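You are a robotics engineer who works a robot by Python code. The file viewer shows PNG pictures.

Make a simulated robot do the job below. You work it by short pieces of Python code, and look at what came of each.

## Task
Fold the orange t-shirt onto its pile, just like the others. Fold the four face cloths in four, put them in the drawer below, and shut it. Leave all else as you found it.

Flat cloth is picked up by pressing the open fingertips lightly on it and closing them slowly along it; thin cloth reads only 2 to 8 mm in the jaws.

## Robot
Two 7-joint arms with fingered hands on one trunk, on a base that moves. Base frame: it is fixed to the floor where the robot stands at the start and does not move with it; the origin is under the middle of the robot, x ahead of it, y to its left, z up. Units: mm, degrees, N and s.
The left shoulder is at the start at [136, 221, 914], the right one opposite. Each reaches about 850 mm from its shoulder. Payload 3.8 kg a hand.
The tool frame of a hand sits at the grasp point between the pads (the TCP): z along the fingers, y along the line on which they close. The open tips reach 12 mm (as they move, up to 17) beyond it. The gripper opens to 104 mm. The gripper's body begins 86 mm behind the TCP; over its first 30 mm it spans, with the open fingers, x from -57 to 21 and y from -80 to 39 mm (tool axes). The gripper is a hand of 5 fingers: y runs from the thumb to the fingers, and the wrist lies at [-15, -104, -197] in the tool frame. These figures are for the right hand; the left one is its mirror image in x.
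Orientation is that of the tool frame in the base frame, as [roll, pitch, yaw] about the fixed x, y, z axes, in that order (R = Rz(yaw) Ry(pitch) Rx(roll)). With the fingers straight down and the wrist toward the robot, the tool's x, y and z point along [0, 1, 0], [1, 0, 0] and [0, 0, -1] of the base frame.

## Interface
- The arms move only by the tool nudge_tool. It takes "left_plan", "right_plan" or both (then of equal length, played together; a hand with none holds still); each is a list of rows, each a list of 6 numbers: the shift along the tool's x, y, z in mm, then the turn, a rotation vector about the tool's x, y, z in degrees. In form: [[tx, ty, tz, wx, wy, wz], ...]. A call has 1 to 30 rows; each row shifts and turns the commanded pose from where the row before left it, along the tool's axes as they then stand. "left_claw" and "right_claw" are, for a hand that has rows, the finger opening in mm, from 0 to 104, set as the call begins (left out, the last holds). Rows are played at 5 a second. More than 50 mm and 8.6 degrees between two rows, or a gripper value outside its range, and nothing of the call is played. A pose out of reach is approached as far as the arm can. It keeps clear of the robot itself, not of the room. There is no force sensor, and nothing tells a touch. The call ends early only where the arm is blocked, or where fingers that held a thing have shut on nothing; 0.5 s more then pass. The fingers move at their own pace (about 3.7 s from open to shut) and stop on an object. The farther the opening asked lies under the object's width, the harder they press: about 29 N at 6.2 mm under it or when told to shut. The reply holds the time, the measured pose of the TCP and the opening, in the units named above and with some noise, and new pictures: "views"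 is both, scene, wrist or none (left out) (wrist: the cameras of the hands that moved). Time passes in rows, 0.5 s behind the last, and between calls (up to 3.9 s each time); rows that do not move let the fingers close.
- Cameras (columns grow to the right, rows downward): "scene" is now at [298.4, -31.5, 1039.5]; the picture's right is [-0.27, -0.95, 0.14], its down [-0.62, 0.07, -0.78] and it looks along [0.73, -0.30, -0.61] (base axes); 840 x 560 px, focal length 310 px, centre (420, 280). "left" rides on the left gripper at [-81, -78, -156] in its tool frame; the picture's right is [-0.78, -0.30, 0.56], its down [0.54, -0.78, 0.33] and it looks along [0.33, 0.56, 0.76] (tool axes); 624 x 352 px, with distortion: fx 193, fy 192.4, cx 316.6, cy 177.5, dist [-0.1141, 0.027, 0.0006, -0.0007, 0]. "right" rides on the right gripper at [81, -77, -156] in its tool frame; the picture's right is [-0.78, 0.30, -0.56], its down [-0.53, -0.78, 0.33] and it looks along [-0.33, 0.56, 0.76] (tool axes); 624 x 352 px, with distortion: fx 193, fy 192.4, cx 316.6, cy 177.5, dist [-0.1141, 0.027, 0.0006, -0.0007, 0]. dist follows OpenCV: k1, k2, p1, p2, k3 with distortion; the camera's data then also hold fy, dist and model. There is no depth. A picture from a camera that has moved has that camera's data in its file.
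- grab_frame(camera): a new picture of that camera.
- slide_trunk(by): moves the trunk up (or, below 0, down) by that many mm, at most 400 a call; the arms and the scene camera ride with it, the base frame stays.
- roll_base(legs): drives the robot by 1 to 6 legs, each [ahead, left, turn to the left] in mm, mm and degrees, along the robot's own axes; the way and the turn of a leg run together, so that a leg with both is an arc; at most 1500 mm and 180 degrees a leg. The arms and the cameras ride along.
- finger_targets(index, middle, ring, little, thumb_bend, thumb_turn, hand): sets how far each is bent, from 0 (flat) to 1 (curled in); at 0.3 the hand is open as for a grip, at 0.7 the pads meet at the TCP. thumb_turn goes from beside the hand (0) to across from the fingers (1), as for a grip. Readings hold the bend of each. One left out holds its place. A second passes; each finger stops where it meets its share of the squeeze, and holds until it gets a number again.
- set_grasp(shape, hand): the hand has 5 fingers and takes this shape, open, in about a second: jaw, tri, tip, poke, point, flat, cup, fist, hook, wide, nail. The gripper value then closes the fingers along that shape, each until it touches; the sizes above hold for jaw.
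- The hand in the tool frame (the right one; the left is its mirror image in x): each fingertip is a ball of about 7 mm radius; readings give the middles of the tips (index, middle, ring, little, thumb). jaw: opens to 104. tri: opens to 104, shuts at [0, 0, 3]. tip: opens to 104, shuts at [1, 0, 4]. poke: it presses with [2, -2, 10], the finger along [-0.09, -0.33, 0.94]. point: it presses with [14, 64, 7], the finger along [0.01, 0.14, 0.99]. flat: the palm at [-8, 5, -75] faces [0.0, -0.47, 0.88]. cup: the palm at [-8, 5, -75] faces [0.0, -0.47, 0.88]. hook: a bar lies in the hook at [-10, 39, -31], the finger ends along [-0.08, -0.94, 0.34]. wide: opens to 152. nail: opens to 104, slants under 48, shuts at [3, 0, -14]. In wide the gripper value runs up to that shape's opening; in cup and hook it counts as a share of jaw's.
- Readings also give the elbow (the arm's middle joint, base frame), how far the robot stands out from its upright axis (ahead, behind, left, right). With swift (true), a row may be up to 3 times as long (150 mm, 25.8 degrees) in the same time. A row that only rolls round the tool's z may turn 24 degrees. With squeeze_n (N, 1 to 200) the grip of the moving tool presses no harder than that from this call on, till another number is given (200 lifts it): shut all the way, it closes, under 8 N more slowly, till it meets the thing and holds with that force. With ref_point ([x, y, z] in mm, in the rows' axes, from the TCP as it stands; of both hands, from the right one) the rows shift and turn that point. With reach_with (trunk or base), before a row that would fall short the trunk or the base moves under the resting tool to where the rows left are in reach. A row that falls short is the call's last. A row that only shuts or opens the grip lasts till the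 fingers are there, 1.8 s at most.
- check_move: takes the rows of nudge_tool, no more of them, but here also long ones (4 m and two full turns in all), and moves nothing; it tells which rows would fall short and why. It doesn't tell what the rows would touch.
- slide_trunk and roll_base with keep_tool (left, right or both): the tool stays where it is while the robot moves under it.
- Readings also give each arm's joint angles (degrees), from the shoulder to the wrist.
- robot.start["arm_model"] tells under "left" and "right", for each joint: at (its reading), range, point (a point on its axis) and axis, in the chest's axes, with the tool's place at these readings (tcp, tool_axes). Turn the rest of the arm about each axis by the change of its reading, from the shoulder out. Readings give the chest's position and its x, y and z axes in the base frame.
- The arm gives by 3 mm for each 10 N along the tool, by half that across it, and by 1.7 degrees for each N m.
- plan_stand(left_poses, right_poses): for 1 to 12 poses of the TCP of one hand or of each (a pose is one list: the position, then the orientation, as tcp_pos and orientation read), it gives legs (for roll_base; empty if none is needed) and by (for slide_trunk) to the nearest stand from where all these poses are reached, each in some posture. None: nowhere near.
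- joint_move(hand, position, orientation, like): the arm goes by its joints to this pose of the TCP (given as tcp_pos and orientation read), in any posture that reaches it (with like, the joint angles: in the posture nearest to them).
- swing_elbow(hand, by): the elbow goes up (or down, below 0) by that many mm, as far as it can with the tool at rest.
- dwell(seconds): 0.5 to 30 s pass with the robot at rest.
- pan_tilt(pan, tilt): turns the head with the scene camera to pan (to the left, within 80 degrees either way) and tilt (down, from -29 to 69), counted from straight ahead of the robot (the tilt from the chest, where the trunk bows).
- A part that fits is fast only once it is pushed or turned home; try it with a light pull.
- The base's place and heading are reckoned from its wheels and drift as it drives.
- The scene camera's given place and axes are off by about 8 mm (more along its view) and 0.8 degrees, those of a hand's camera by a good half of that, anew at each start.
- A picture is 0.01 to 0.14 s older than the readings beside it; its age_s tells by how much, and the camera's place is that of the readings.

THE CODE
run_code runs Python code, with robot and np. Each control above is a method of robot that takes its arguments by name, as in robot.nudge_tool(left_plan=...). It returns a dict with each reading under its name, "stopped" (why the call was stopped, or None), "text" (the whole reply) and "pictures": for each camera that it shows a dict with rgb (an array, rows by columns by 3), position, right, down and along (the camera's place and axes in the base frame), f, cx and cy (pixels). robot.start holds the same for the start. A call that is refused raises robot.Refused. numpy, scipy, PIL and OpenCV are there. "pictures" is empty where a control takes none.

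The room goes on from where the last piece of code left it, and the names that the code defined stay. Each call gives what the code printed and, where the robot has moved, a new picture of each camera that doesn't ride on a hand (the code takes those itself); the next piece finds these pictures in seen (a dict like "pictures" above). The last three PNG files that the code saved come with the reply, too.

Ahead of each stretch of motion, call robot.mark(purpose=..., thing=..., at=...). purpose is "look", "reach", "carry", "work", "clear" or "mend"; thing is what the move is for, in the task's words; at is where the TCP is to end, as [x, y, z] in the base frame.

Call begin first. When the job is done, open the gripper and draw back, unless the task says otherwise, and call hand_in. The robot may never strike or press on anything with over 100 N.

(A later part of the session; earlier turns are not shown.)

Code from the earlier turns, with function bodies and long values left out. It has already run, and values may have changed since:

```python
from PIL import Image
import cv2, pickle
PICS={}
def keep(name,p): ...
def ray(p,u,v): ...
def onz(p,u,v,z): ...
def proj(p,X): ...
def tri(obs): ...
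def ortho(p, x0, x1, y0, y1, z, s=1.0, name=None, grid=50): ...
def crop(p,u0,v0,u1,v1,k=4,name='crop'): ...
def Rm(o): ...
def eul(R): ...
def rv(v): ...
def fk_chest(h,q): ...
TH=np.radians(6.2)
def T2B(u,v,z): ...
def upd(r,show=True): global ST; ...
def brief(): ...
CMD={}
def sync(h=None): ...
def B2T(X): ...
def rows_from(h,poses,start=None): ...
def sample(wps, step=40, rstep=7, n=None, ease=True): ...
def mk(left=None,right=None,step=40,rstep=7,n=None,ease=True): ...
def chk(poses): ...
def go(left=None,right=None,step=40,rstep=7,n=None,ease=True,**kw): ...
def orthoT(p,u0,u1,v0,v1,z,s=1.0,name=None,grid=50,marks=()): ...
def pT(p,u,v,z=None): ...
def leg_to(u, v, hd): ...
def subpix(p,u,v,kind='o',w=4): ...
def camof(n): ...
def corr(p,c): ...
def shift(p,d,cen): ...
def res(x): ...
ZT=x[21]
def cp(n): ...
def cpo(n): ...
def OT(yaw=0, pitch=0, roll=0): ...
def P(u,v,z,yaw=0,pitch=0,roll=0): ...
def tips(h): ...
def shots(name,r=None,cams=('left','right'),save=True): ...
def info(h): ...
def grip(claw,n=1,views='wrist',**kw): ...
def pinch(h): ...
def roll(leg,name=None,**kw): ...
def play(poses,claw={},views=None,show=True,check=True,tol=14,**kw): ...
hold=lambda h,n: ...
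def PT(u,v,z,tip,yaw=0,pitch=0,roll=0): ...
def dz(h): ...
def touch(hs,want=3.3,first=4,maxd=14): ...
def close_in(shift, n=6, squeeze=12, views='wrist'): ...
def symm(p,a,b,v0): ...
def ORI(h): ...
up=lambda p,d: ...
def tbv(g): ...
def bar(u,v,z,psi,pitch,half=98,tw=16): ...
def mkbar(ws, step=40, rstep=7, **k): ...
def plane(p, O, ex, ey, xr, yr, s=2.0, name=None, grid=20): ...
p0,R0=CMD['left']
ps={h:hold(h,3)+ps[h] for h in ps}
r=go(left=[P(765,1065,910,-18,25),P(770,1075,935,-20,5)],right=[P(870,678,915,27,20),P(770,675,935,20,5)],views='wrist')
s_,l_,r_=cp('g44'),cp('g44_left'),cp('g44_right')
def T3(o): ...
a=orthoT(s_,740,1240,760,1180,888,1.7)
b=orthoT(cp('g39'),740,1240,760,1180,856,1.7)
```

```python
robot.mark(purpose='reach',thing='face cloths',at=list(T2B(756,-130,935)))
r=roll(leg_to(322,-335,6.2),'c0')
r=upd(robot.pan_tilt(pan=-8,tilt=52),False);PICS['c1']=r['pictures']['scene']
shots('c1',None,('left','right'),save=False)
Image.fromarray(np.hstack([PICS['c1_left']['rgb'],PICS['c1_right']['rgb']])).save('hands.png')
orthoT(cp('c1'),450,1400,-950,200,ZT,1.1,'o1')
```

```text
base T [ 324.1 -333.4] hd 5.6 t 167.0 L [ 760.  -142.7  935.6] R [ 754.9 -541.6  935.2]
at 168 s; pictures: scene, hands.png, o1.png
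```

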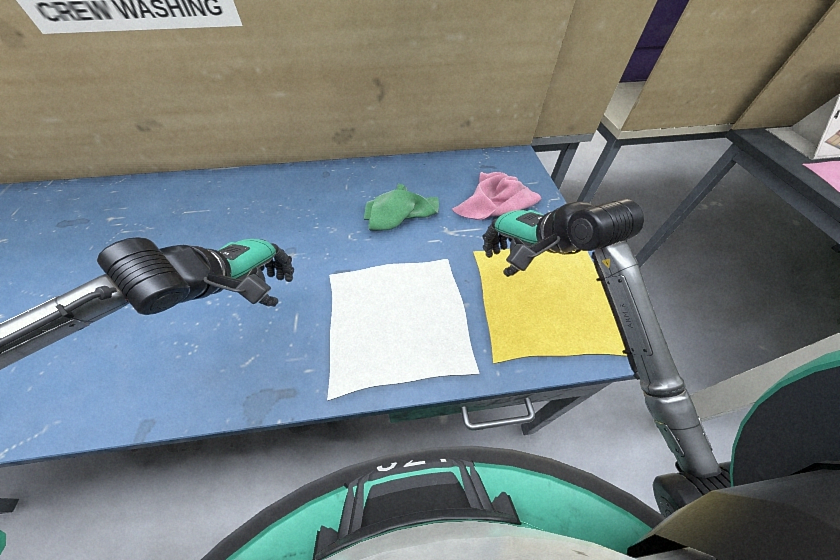

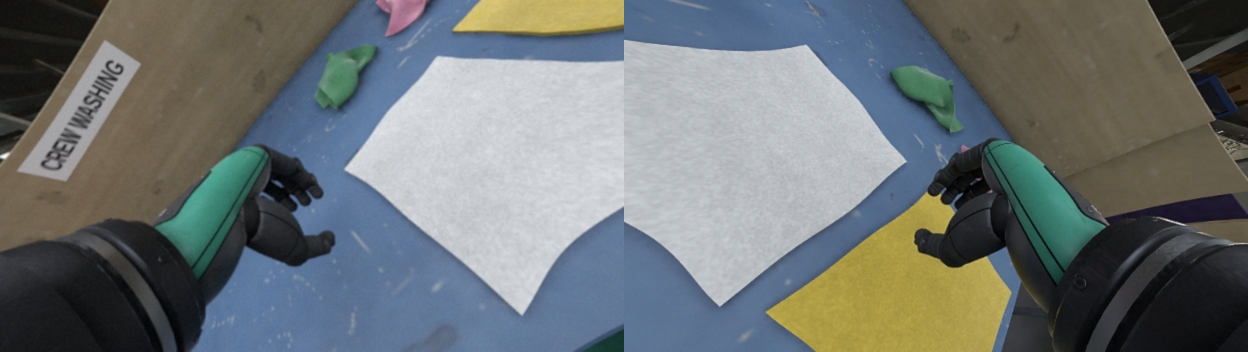

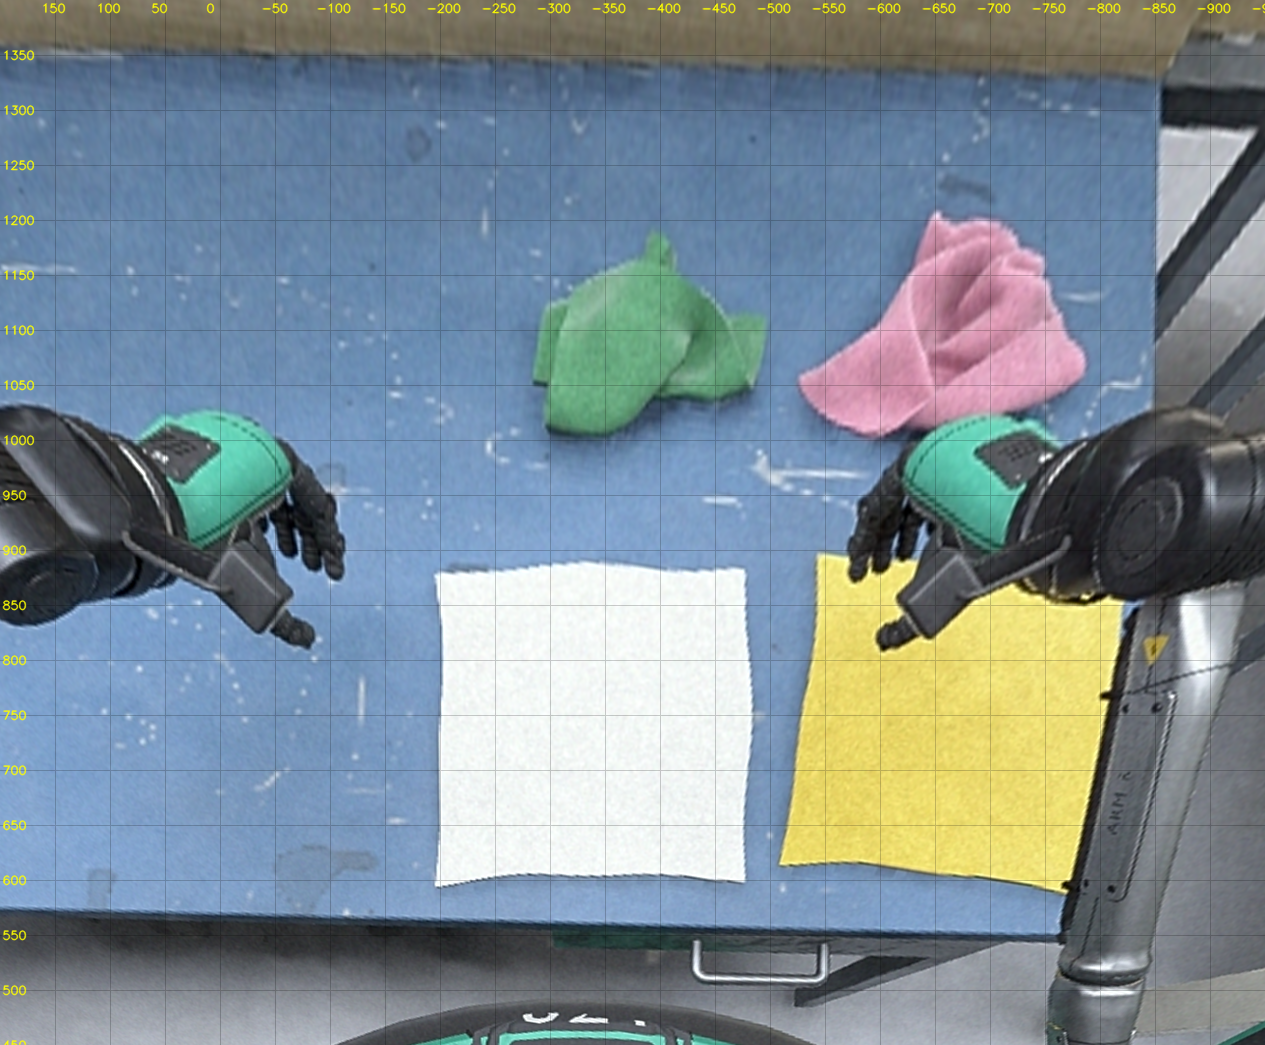

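```python
robot.mark(purpose='reach',thing='white face cloth',at=list(T2B(850,-448,816)))
pp=P(835,-470,915,16,2)
r=upd(robot.joint_move(hand='right',position=list(pp[0]),orientation=list(eul(pp[1])),like=[25,45,-30,100,40,-60,25]));sync()
r=go(left=[P(830,-205,880,-16,2),P(850,-220,832,-16,2)],right=[P(846,-456,870,16,2),P(854,-452,832,16,2)],claw={'left':30,'right':30},views='wrist',step=30)
shots('c2',r,('left','right','scene'))
def dual(n,u0,u1,v0,v1,z=None,s=2.,grid=20,name='o1'):
    mk_=np.r_[tips('left'),tips('right')];z=ZT if z is None else z
    Image.fromarray(np.hstack([orthoT(cp(n+'_'+c),u0,u1,v0,v1,z,s,grid=grid,marks=mk_) for c in('left','right')])).save(name+'.png')
dual('c2',760,940,-520,-150)
```

```text
t 173.4 base [358.2, -296.2, 5.6] chest [339.0, -297.2, 1260.0] pitch 2.5 travel [-331.0, 125.0] out [580.0, 340.0, 560.0, 460.0] head [-8.0, 52.0]
  left [771.0, -58.0, 935.1] [175.0, 0.0, 75.5] gap 35.1 q [31.9, 69.7, -50.4, 126.2, 38.4, -50.8, 40.8] elb [408.1, 198.9, 1161.1]
  right [881.2, -377.1, 914.7] [178.0, 0.2, 112.4] gap 33.2 q [30.0, 36.0, -38.4, 106.4, 28.9, -68.5, 26.2] elb [549.0, -656.9, 1049.8]
left T [ 849.8 -220.4  832. ] err [-0.2 -0.4  0. ] rot 0.2 gap 26.6 q [ 38.  37. -58.  94.  26. -54.  38.] elb [ 505.   45. 1066.] t 175.4
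right T [ 853.5 -452.   832.2] err [-0.5 -0.1  0.2] rot 0.1 gap 31.5 q [ 28.  29. -43.  92.  23. -57.  25.] elb [ 477. -679. 1030.] t 175.4
at 175 s; pictures: scene, hands.png, o1.png
```

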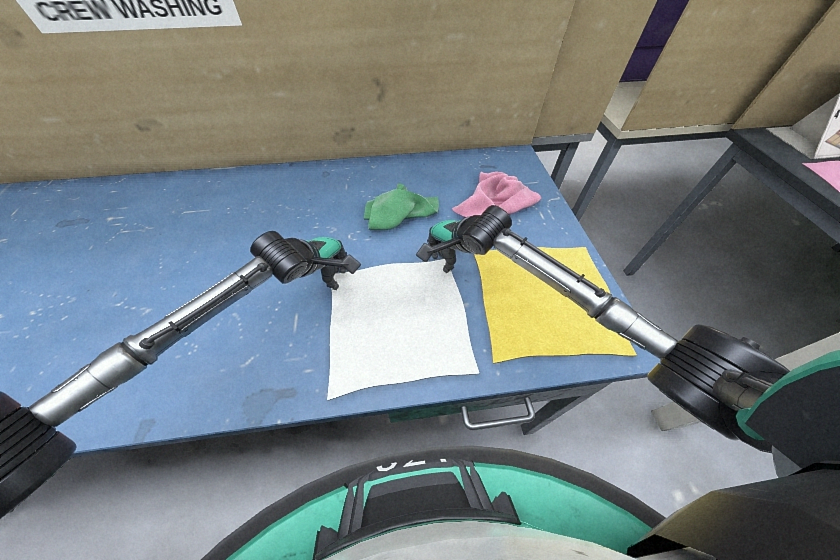

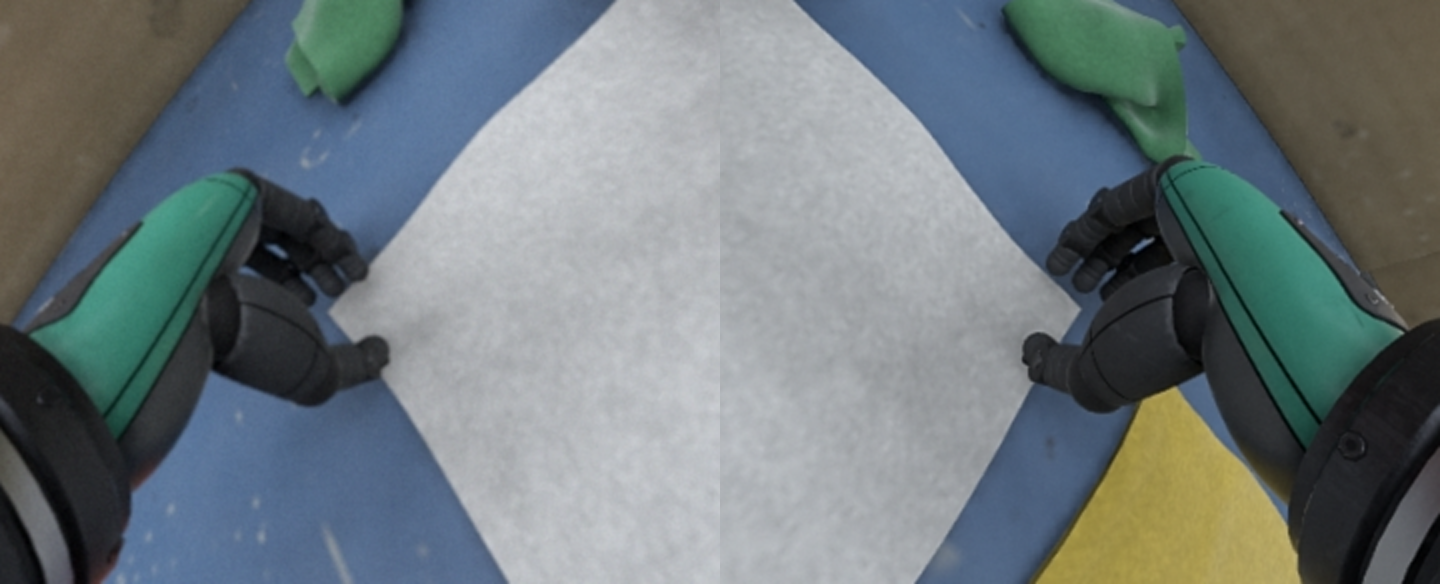

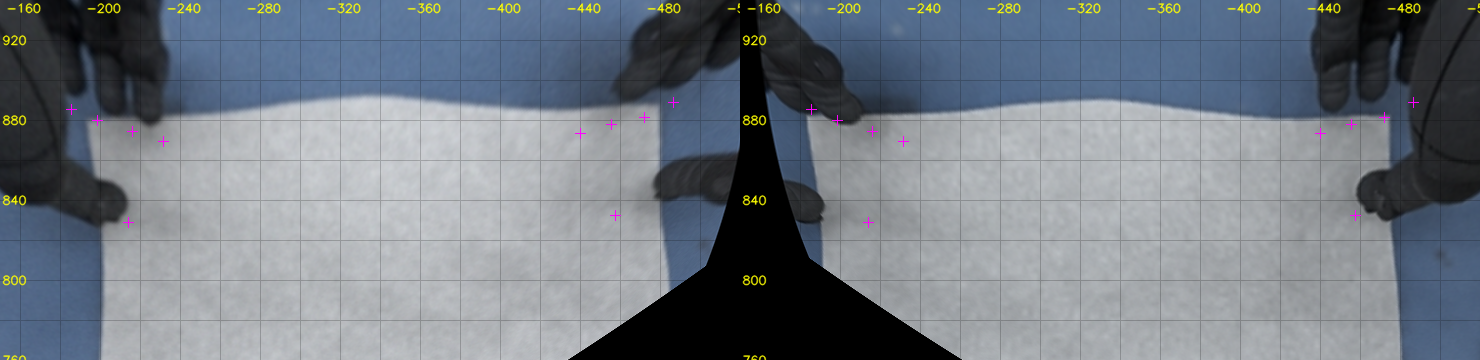

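```python
ps=mk(left=[P(850,-221,813,-16,2)],right=[P(852,-450,812,16,2)],n=3)
play(ps,show=False);info('left');info('right')
touch(['left','right'],first=3,want=3.0)
robot.mark(purpose='work',thing='white face cloth',at=list(T2B(838,-452,814)))
r=close_in({'left':-12,'right':-13},squeeze=12)
shots('c3',r)
```

```text
left cmd [ 850. -221.  813.] err [ 0.  -1.1  5.1] rot [-0.1 -0.2 -0. ] gap 27.7 tipz [  4.4   3.2   0.  -12.3   4.2] tipy [ 21.6  22.2  22.7  25.  -21.9] abs z [814.5 815.7 818.8 831.2 813.1]
right cmd [ 852. -450.  812.] err [-0.5  0.1  3.7] rot [-0.2 -0.1 -0. ] gap 31.6 tipz [  4.5   3.   -0.4 -12.6   2.1] tipy [ 21.9  22.2  21.2  24.6 -22.3] abs z [812.  813.6 817.  829.3 812.7]
left cmd [ 850. -221.  813.] err [ 0.  -1.1  5.1] rot [-0.1 -0.2 -0. ] gap 27.7 tipz [  4.4   3.2   0.  -12.3   4.2] tipy [ 21.6  22.2  22.7  25.  -21.9] abs z [814.5 815.7 818.8 831.2 813.1]
right cmd [ 852. -450.  812.] err [-0.5  0.1  3.7] rot [-0.2 -0.1 -0. ] gap 31.6 tipz [  4.5   3.   -0.4 -12.6   2.1] tipy [ 21.9  22.2  21.2  24.6 -22.3] abs z [812.  813.6 817.  829.3 812.7]
left cmd [ 838.5 -217.7  813. ] err [ 1.1 -2.6  6. ] rot [-0.5 -0.4  0.1] gap 0.0 tipz [  4.2   4.2  -0.2 -12.1   3.5] tipy [ 4.7  4.6 -0.6  2.2 -9.4] abs z [815.  814.9 819.  830.9 815.1]
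[14.7 17.8]
right cmd [ 839.5 -453.6  812. ] err [-0.2  1.9  5. ] rot [-0.5  0.  -0.1] gap 0.0 tipz [  4.2   6.8   0.1 -12.5   4.1] tipy [ 4.9  5.9 -0.2  2.  -8.8] abs z [813.  810.5 816.9 829.6 812.5]
[16.1 17.8]
at 179 s; pictures: scene, hands.png
```

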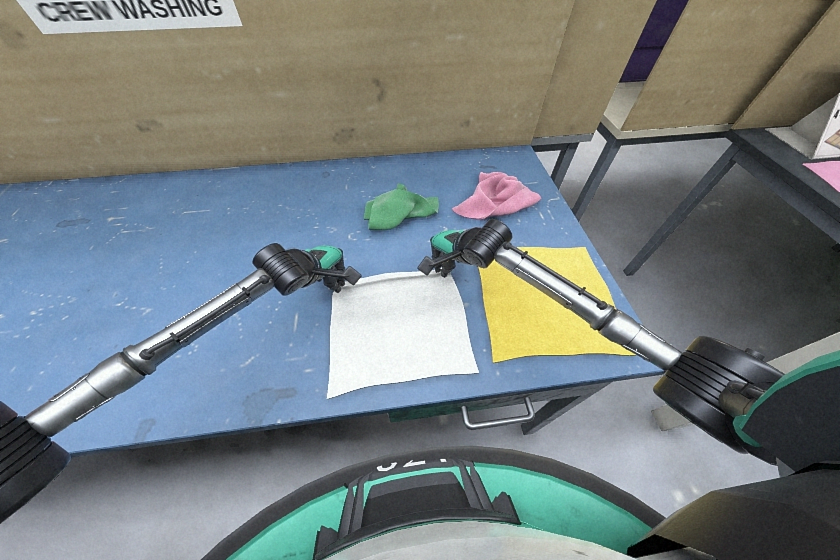

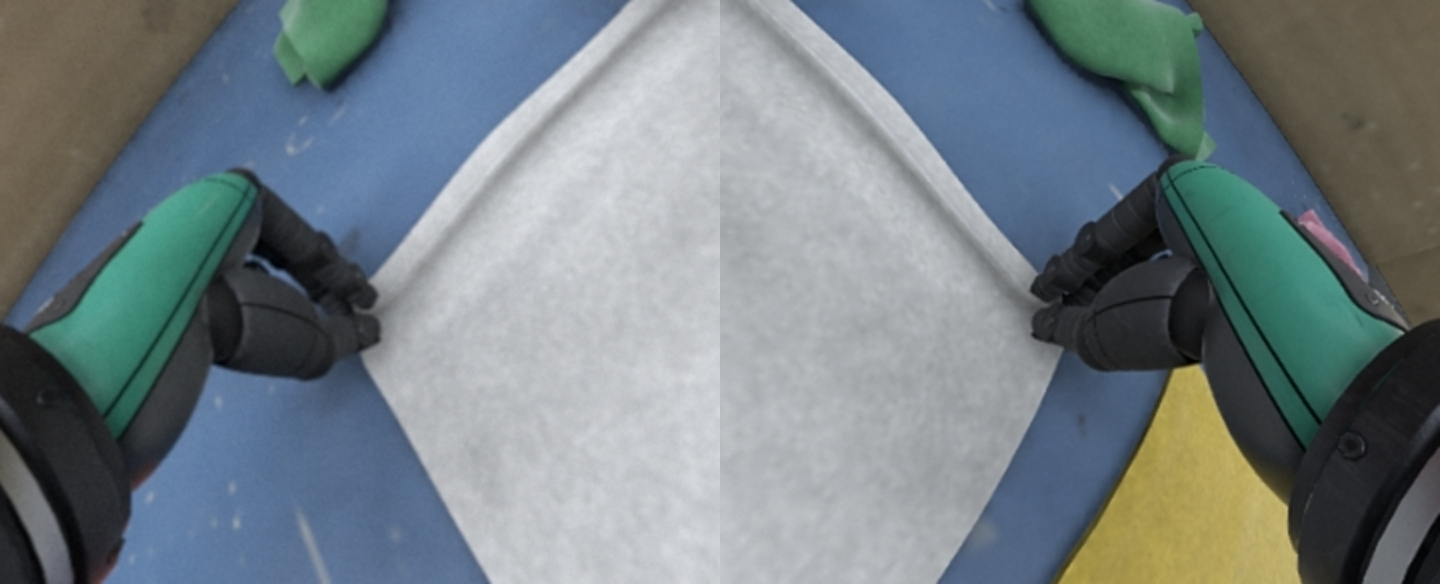

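```python
robot.mark(purpose='work',thing='white face cloth',at=list(T2B(655,-453,830)))
def arc(u0,v0,u1,v1,yaw,H,z1=830,p0=2,p1=0):
    f=[(.07,.45),(.25,.85),(.5,1),(.78,.8),(1,None)]
    return [P(u0+(u1-u0)*a,v0+(v1-v0)*a,z1 if b is None else 815+H*b,yaw,p0+(p1-p0)*a) for a,b in f]
ps=mk(left=arc(839,-219,657,-219,-16,72),right=arc(839,-453,659,-453,16,72),step=26)
r=play(ps,views='wrist');print(pinch('left'),pinch('right'))
shots('c4',r,('left','right','scene'))
orthoT(cp('c4'),540,900,-540,-130,ZT,2.2,'o1',grid=20)
```

```text
left T [ 656.3 -219.5  830.2] err [-0.6 -0.5  0.2] rot 0.2 gap 0.0 q [ 17.  55. -61. 129.   6. -62.  60.] elb [ 412.  113. 1083.] t 181.4
right T [ 657.8 -452.   831. ] err [-1.3  0.9  1. ] rot 0.4 gap 0.0 q [  1.  46. -42. 129.   6. -63.  44.] elb [ 355. -752. 1044.] t 181.4
[15.3 18.1] [16.1 17.8]
at 181 s; pictures: scene, hands.png, o1.png
```

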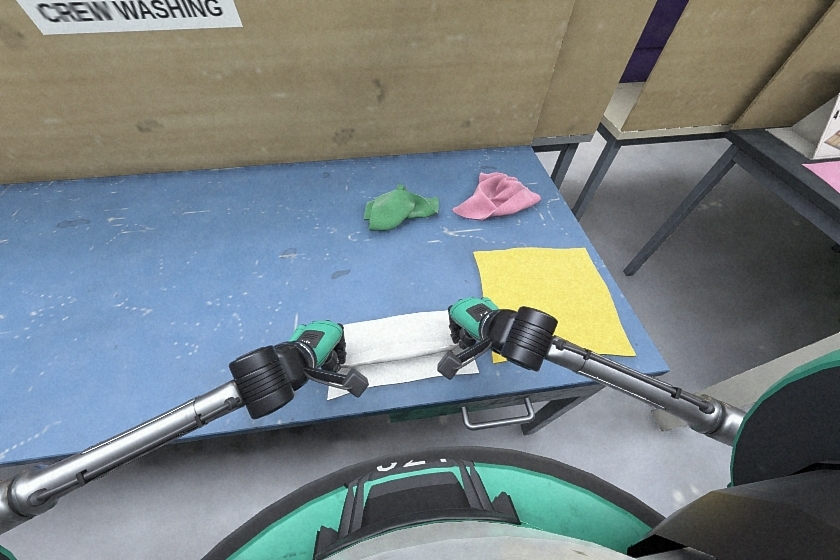

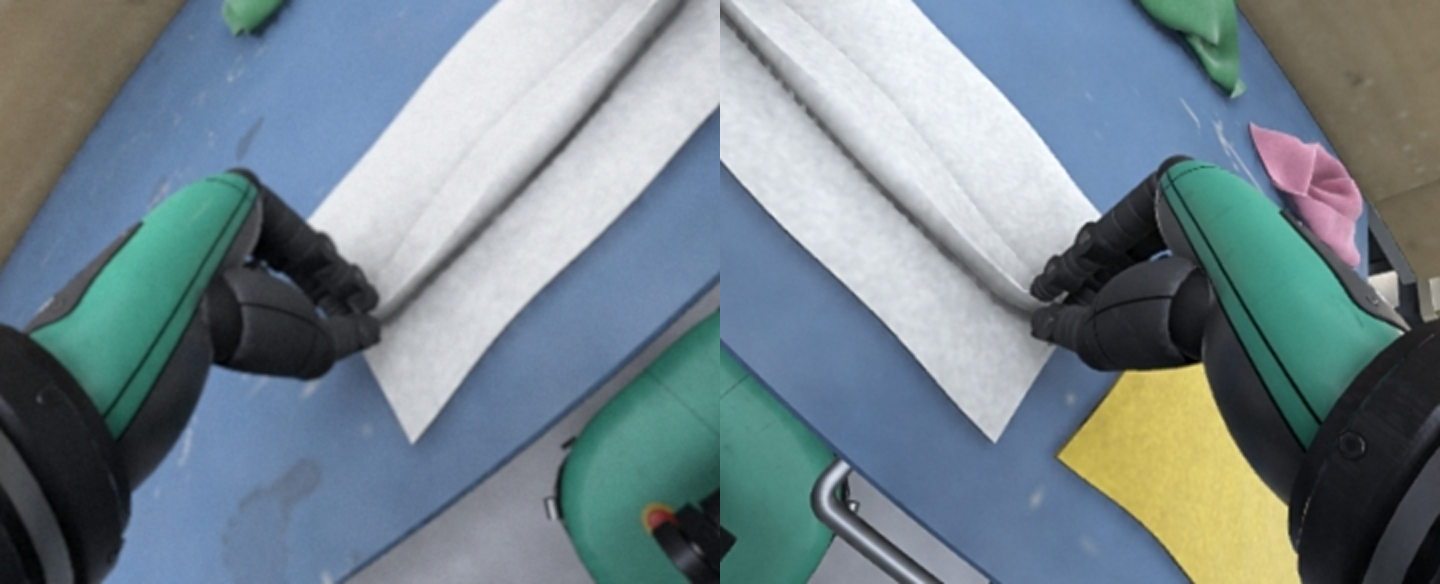

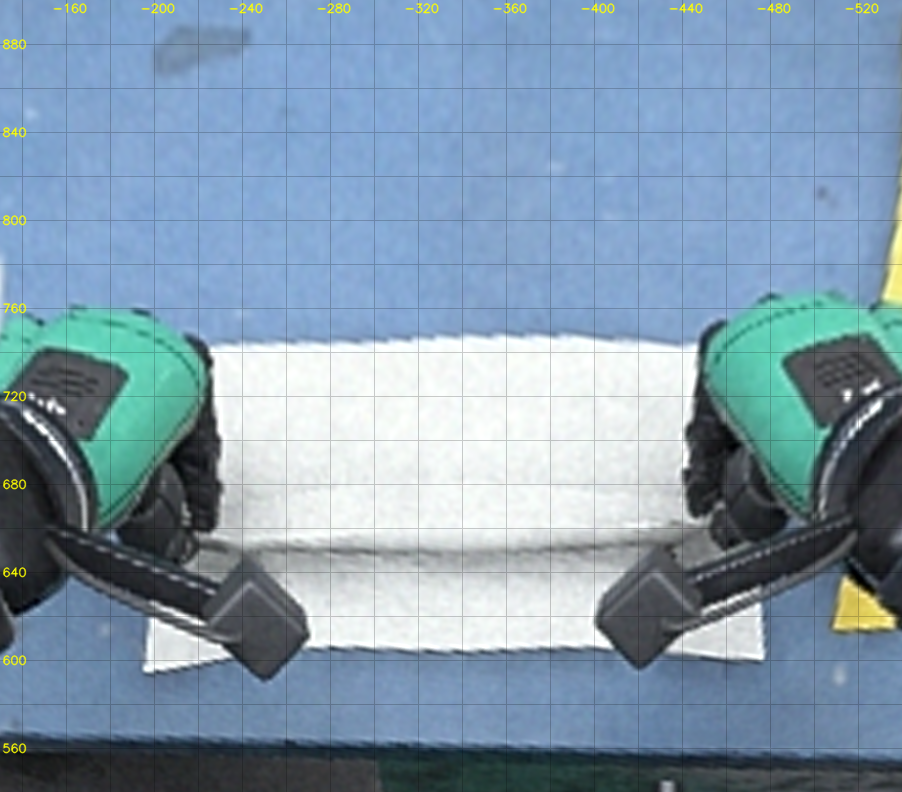

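```python
r=go(left=[P(651,-219,825,-16,-4)],right=[P(654,-453,825,16,-4)],n=2,show=False)
robot.mark(purpose='clear',thing='white face cloth',at=list(T2B(590,-453,860)))
ps=mk(left=[P(660,-221,832,-16,-15)],right=[P(663,-451,831,16,-15)],n=6)
r=play(ps,claw={'left':40,'right':40},views='wrist')
print(tips('left')[:,2].round(1),tips('right')[:,2].round(1))
shots('c5',r,('left','right','scene'))
```

```text
left T [ 660.5 -221.   833. ] err [0.5 0.  1. ] rot 0.3 gap 42.8 q [ 26.  49. -60. 123.  28. -75.  49.] elb [ 448.   90. 1072.] t 184.0
right T [ 662.7 -450.2  832.4] err [-0.4  0.8  1.4] rot 0.4 gap 41.9 q [ 12.  40. -43. 122.  23. -80.  36.] elb [ 401. -725. 1029.] t 184.0
[821.8 821.6 825.9 836.7 837.3] [820.8 821.  824.9 836.3 836.5]
at 184 s; pictures: scene, hands.png
```

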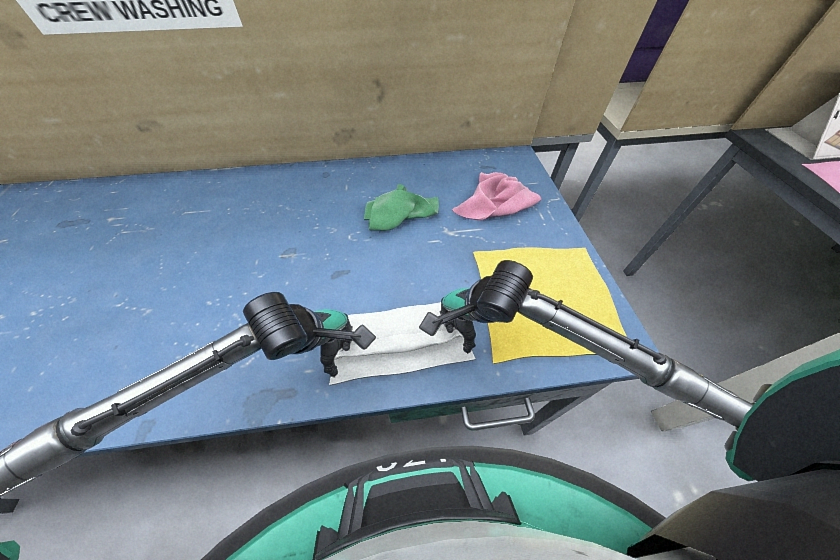

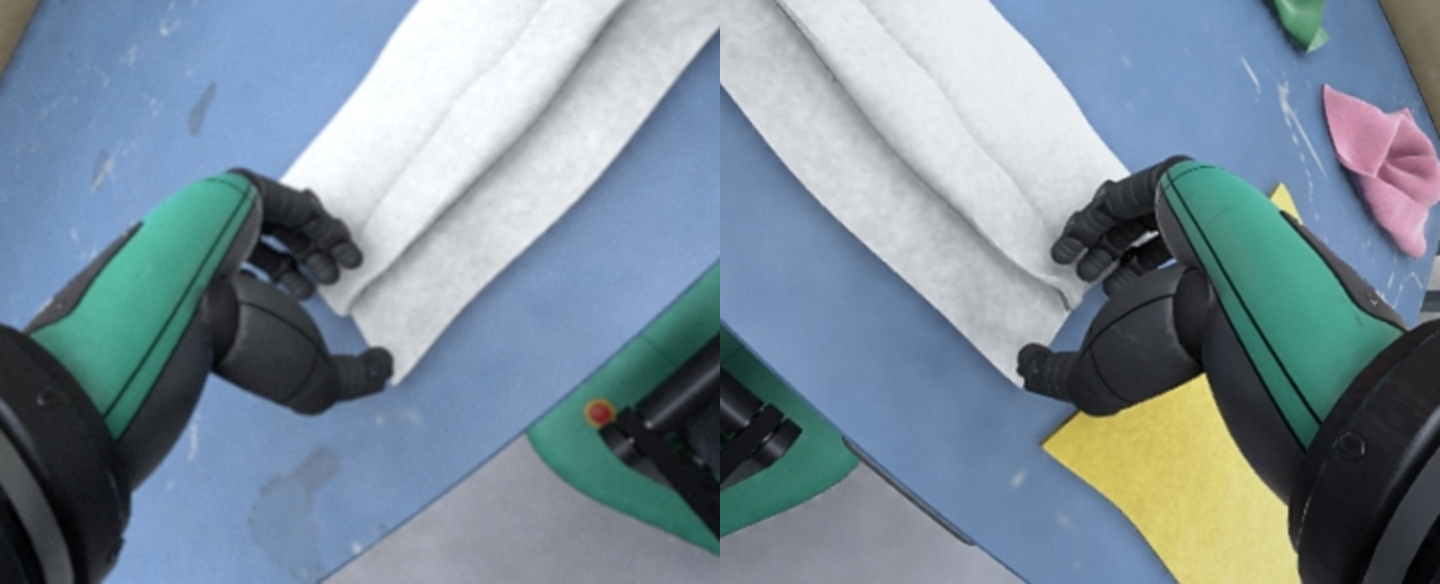

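```python
def enh(im,lo=None,hi=None):
    g=im.astype(np.float32);m=cv2.GaussianBlur(g,(0,0),14)
    return np.clip(m*.8+(g-m)*2.6,0,255).astype(np.uint8)
def trio(n,u0,u1,v0,v1,z=None,s=2.,grid=20,name='o1',cams=('','_left','_right'),vert=False):
    mk_=np.r_[tips('left'),tips('right')];z=ZT if z is None else z;ims=[]
    for c in cams:
        p=dict(cp(n+c));g=p['rgb'].astype(np.float32);m=cv2.GaussianBlur(g,(0,0),6);p['rgb']=np.clip(m*.8+(cv2.GaussianBlur(g,(0,0),.7)-m)*2.2,0,255).astype(np.uint8)
        ims.append(orthoT(p,u0,u1,v0,v1,z,s,grid=grid,marks=mk_))
    Image.fromarray((np.vstack if vert else np.hstack)(ims)).save(name+'.png')
trio('c5',590,790,-520,-150,ZT+6,2.2,vert=True)
```

```text
at 184 s; pictures: o1.png
```

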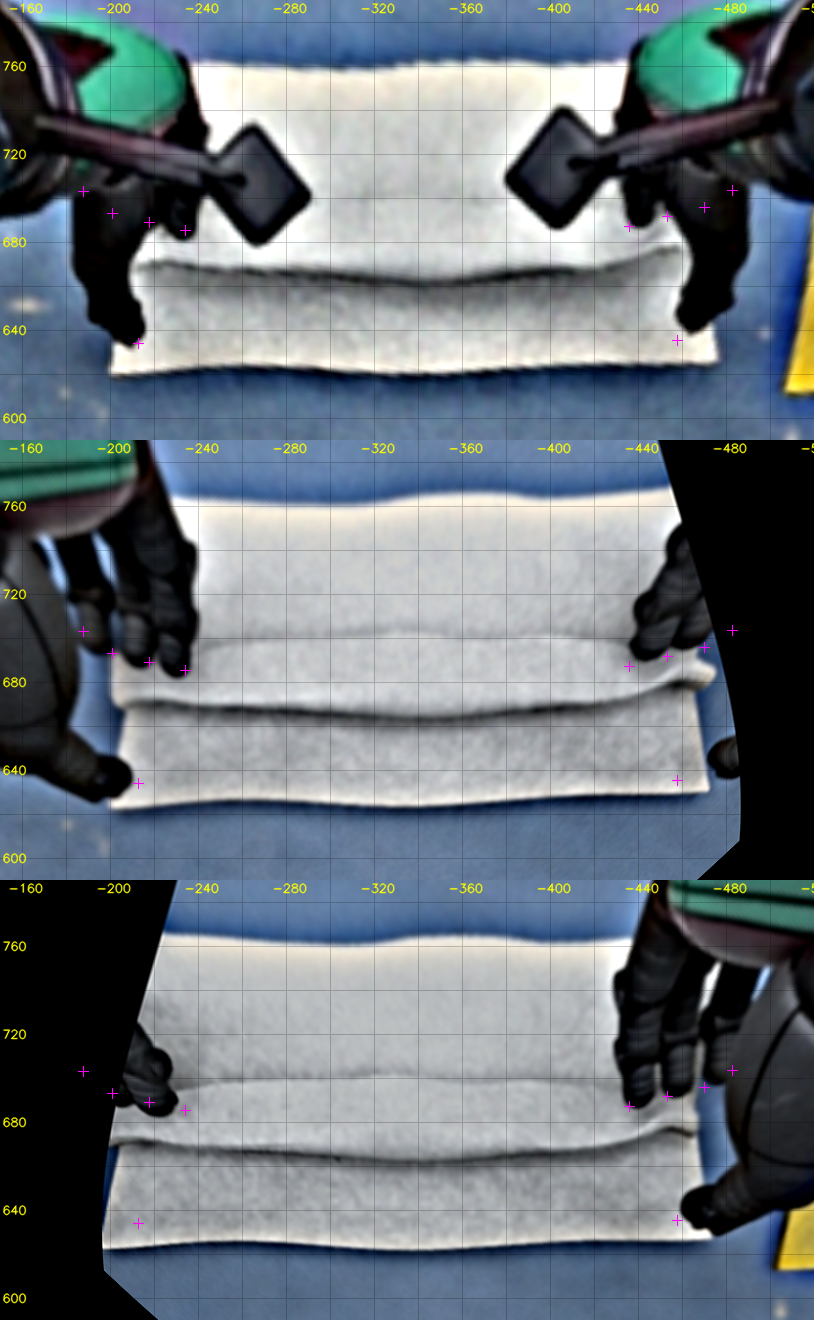

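```python
def fv(g,h): return [(2.5 if h=='left' else -2.5),g/2+7,4.0]   # middle of index and middle tips, tool frame
robot.mark(purpose='mend',thing='white face cloth',at=list(T2B(728,-260,820)))
Lp=lambda z,g,p=-1.5:PT(745,-262,z,fv(g,'left'),-22,p);Rp=lambda z,g,p=-1.5:PT(745,-410,z,fv(g,'right'),22,p)
ps=mk(left=[P(668,-224,850,-17,-12),Lp(842,24),Lp(815,24)],right=[P(671,-448,850,17,-12),Rp(842,24),Rp(814,24)],step=22)
r=play(ps,claw={'left':24,'right':24},show=False,squeeze_n=200);info('left');info('right')
touch(['left','right'],first=2,want=2.6)
shots('c6',None,('left','right'))
```

```text
left cmd [ 726.6 -257.2  819.5] err [-0.2 -0.3  2.1] rot [-0.1 -0.2  0. ] gap 23.5 tipz [  4.    4.6   0.2 -12.    2.6] tipy [ 19.3  18.6  21.   22.7 -19.9] abs z [817.1 816.5 820.8 832.9 819.5]
right cmd [ 726.6 -414.8  818.5] err [-0.8  0.8  2.4] rot [-0.2  0.1  0.3] gap 22.0 tipz [  4.2   4.6  -0.3 -13.    2.8] tipy [ 19.7  19.   20.   20.9 -19.7] abs z [816.3 815.9 820.7 833.3 818.5]
left cmd [ 726.6 -257.2  819.5] err [-0.2 -0.3  2.1] rot [-0.1 -0.2  0. ] gap 23.5 tipz [  4.    4.6   0.2 -12.    2.6] tipy [ 19.3  18.6  21.   22.7 -19.9] abs z [817.1 816.5 820.8 832.9 819.5]
right cmd [ 726.6 -414.8  818.5] err [-0.8  0.8  2.4] rot [-0.2  0.1  0.3] gap 22.0 tipz [  4.2   4.6  -0.3 -13.    2.8] tipy [ 19.7  19.   20.   20.9 -19.7] abs z [816.3 815.9 820.7 833.3 818.5]
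at 186 s; pictures: scene, hands.png
```

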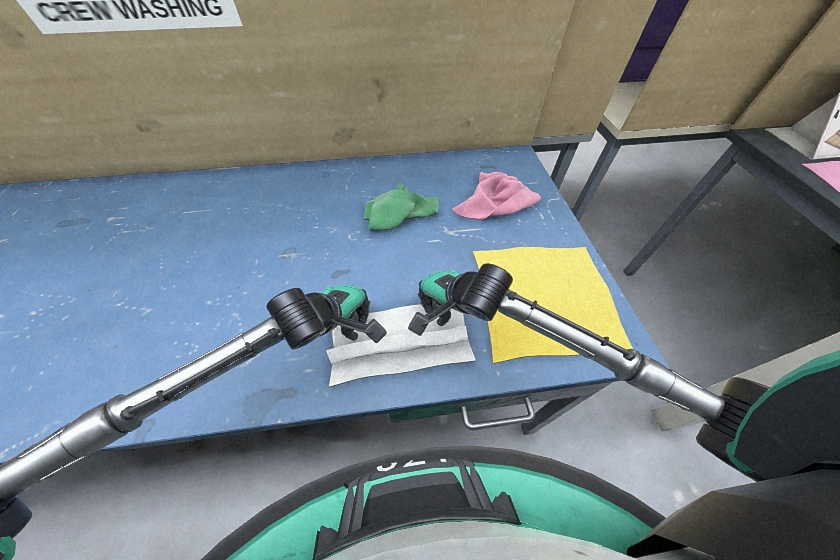

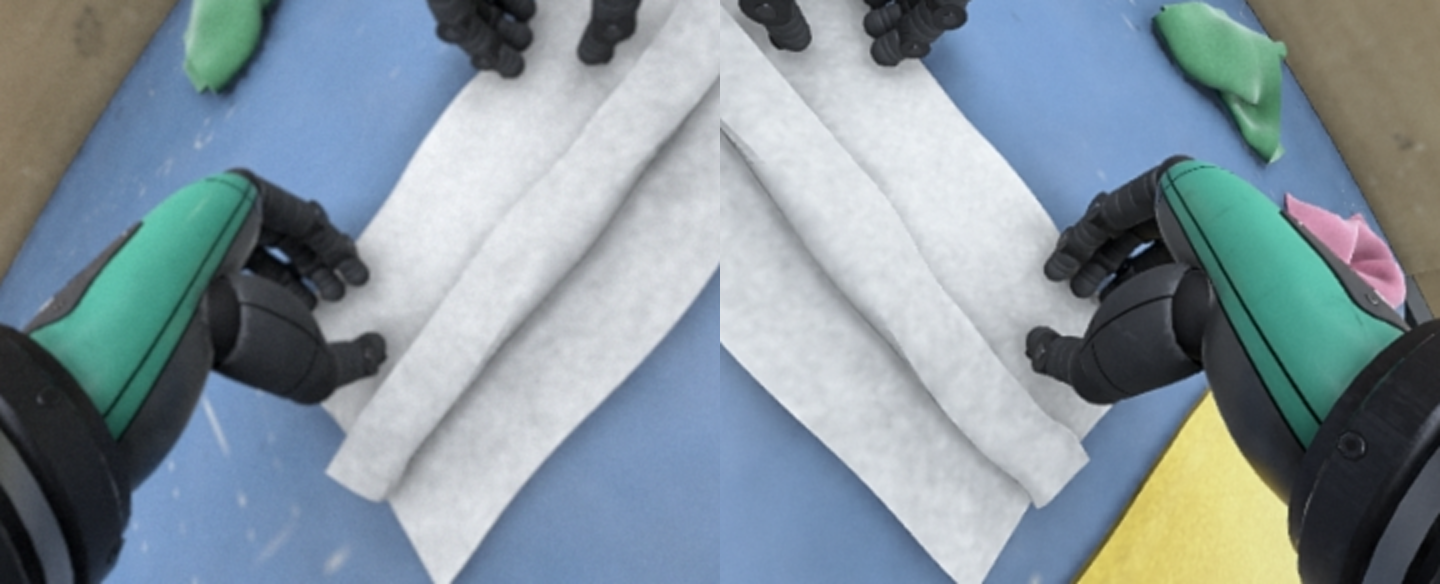

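```python
gs=np.linspace(24,100,14)[1:]
ps={'left':[Lp(815,g,-1.0) for g in gs],'right':[Rp(814,g,-1.0) for g in gs]}
r=play(ps,claw={'left':100,'right':100},views='wrist',show=False);info('left');info('right')
shots('c7',r,('left','right','scene'))
```

```text
left cmd [ 691.3 -243.   820. ] err [ 0.2 -0.7  1.6] rot [-0.4  0.  -0. ] gap 94.1 tipz [  4.    3.8  -0.2 -12.5   4. ] tipy [ 52.5  52.1  47.3  44.9 -52.2] abs z [817.1 817.3 821.3 833.6 818.1]
right cmd [ 691.3 -429.   819. ] err [-0.6  1.3  1.2] rot [-0.2  0.1  0.4] gap 97.7 tipz [  3.6   4.2   0.3 -19.5   1.7] tipy [ 54.7  56.7  58.   55.4 -58.7] abs z [815.8 815.2 819.  838.8 819.3]
at 189 s; pictures: scene, hands.png
```

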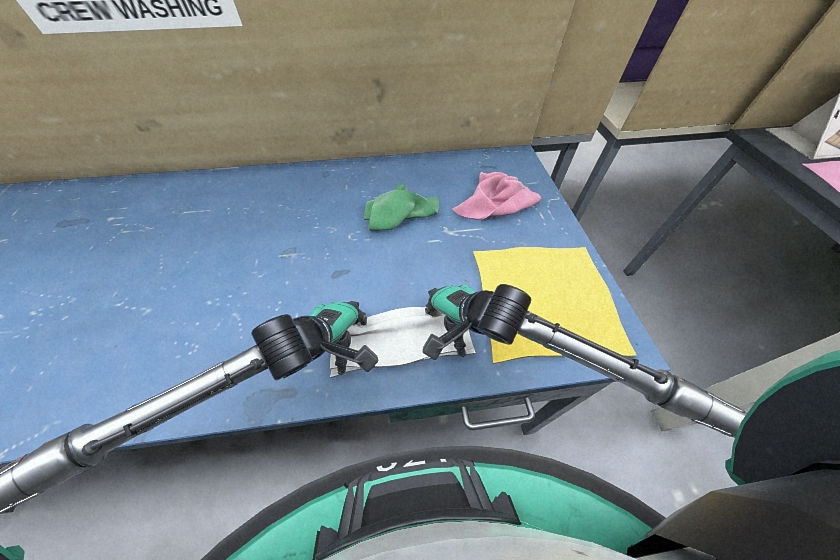

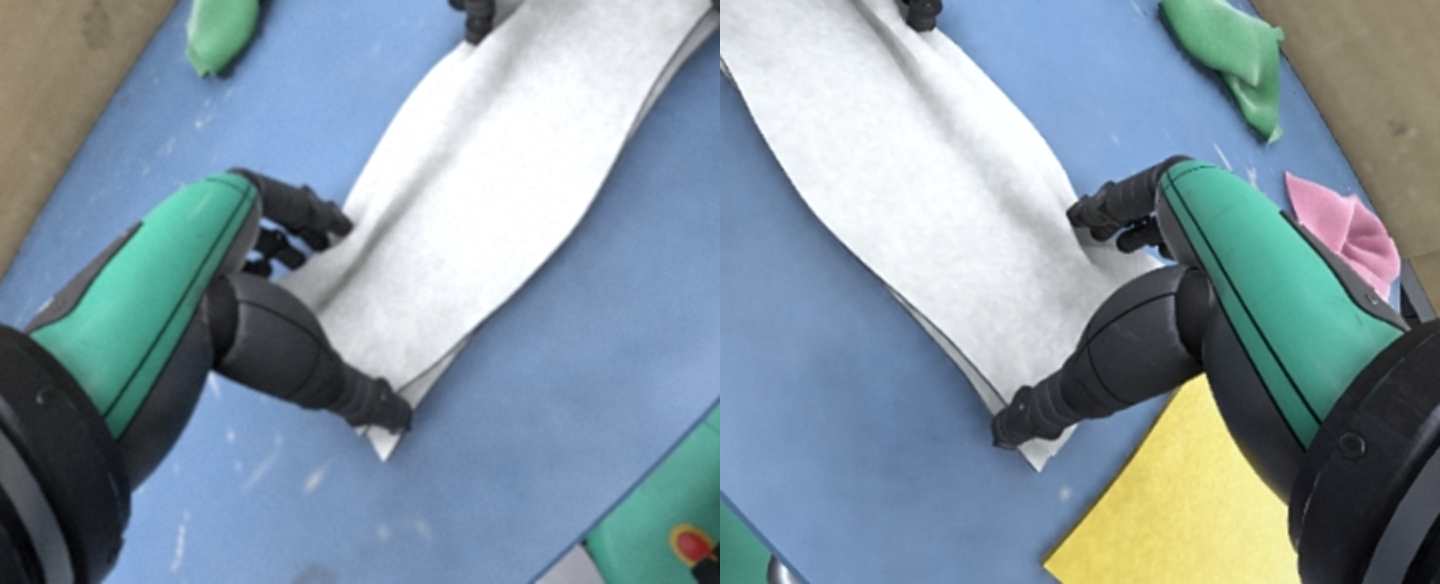

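```python
robot.mark(purpose='reach',thing='yellow face cloth',at=list(T2B(735,-780,870)))
ps=mk(left=[P(692,-246,850,-22,0),P(725,-400,885,-22,1),P(757,-552,865,-22,2)],right=[P(692,-432,850,21,0),P(715,-610,885,15,1),P(733,-780,865,10,2)],step=42)
r=play(ps,claw={'left':40,'right':40},views='wrist')
shots('c8',r,('left','right','scene'))
orthoT(cp('c8'),520,950,-880,-150,ZT,1.8,'o1')
dual('c8',560,930,-860,-470,s=1.8,name='o2')
```

```text
STOPPED stopped in row 4 (left hand): the held thing left the tool; the commanded pose is now the measured one
clock: 190.5
left_tcp_pos: [729.8, -215.1, 873.3]
left_orientation: [179.5, -0.1, 74.3]
left_finger_gap: 42.6
left_shape: jaw
left_bend: [0.53, 0.54, 0.54, 0.54, 0.53, 1.0]
left_fingertips: [[-6.0, 28.5, 4.1], [10.9, 27.8, 3.8], [27.3, 27.6, 0.5], [42.5, 29.4, -12.1], [0.5, -29.0, 3.4]]
left_joint angles: [29.1, 40.5, -61.9, 123.3, 14.7, -71.3, 49.2]
left_elbow: [460.0, 107.1, 1052.2]
right_tcp_pos: [746.7, -406.9, 873.6]
right_orientation: [179.7, -0.1, 114.4]
right_finger_gap: 37.4
right_shape: jaw
right_bend: [0.57, 0.56, 0.54, 0.54, 0.57, 1.0]
right_fingertips: [[5.9, 24.1, 2.8], [-10.8, 2
left T [ 702.3 -292.7  873.3] err [0. 0. 0.] rot 0.0 gap 42.6 q [ 29.  40. -62. 123.  15. -71.  49.] elb [ 469.   57. 1052.] t 190.5
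right T [ 698.4 -485.2  873.6] err [0. 0. 0.] rot 0.0 gap 37.4 q [  6.  52. -35. 129.  22. -63.  36.] elb [ 377. -772. 1067.] t 190.5
Traceback (most recent call last):
  File "code70", line 4, in <module>
    r=play(ps,claw={'left':40,'right':40},views='wrist')
  File "code22", line 12, in play
    sync();raise RuntimeError(f'{h} fell short {e:.0f}: '+r['text'][:400])
           ^^^^^^^^^^^^^^^^^^^^^^^^^^^^^^^^^^^^^^^^^^^^^^^^^^^^^^^^^^^^^^^
RuntimeError: left fell short 265: clock: 190.5
left_tcp_pos: [729.8, -215.1, 873.3]
left_orientation: [179.5, -0.1, 74.3]
left_finger_gap: 42.6
left_shape: jaw
left_bend: [0.53, 0.54, 0.54, 0.54, 0.53, 1.0]
left_fingertips: [[-6.0, 28.5, 4.1], [10.9, 27.8, 3.8], [27.3, 27.6, 0.5], [42.5, 29.4, -12.1], [0.5, -29.0, 3.4]]
left_joint angles: [29.1, 40.5, -61.9, 123.3, 14.7, -71.3, 49.2]
left_elbow: [460.0, 107.1, 1052.2]
right_tcp_po
at 191 s; pictures: scene
```

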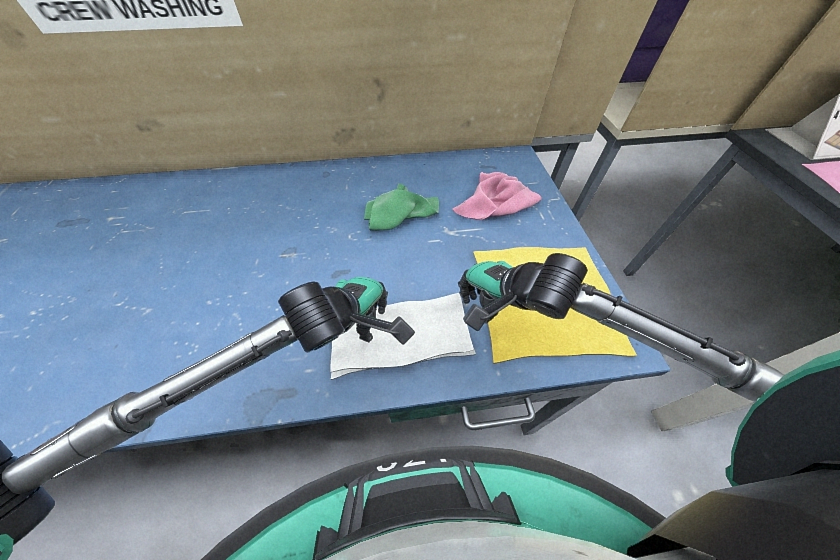

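```python
ps=mk(left=[P(728,-420,885,-22,1),P(757,-552,865,-22,2)],right=[P(716,-630,885,15,1),P(733,-780,865,10,2)],step=42)
r=play(ps,claw={'left':40,'right':40},views='wrist')
shots('c8',r,('left','right','scene'))
orthoT(cp('c8'),520,950,-880,-150,ZT,1.8,'o1')
dual('c8',560,930,-860,-470,s=1.8,name='o2')
```

```text
left T [ 756.7 -552.9  865.1] err [-0.2 -0.9  0.1] rot 0.3 gap 39.1 q [ 50.  -8. -78.  72.  12. -70.  59.] elb [ 559. -185. 1070.] t 192.9
right T [ 733.  -780.5  864.6] err [ 0.  -0.5 -0.4] rot 0.3 gap 39.1 q [-23.  96. -14. 102.  78. -12.  12.] elb [ 375. -846. 1269.] t 192.9
at 193 s; pictures: scene, hands.png, o1.png, o2.png
```

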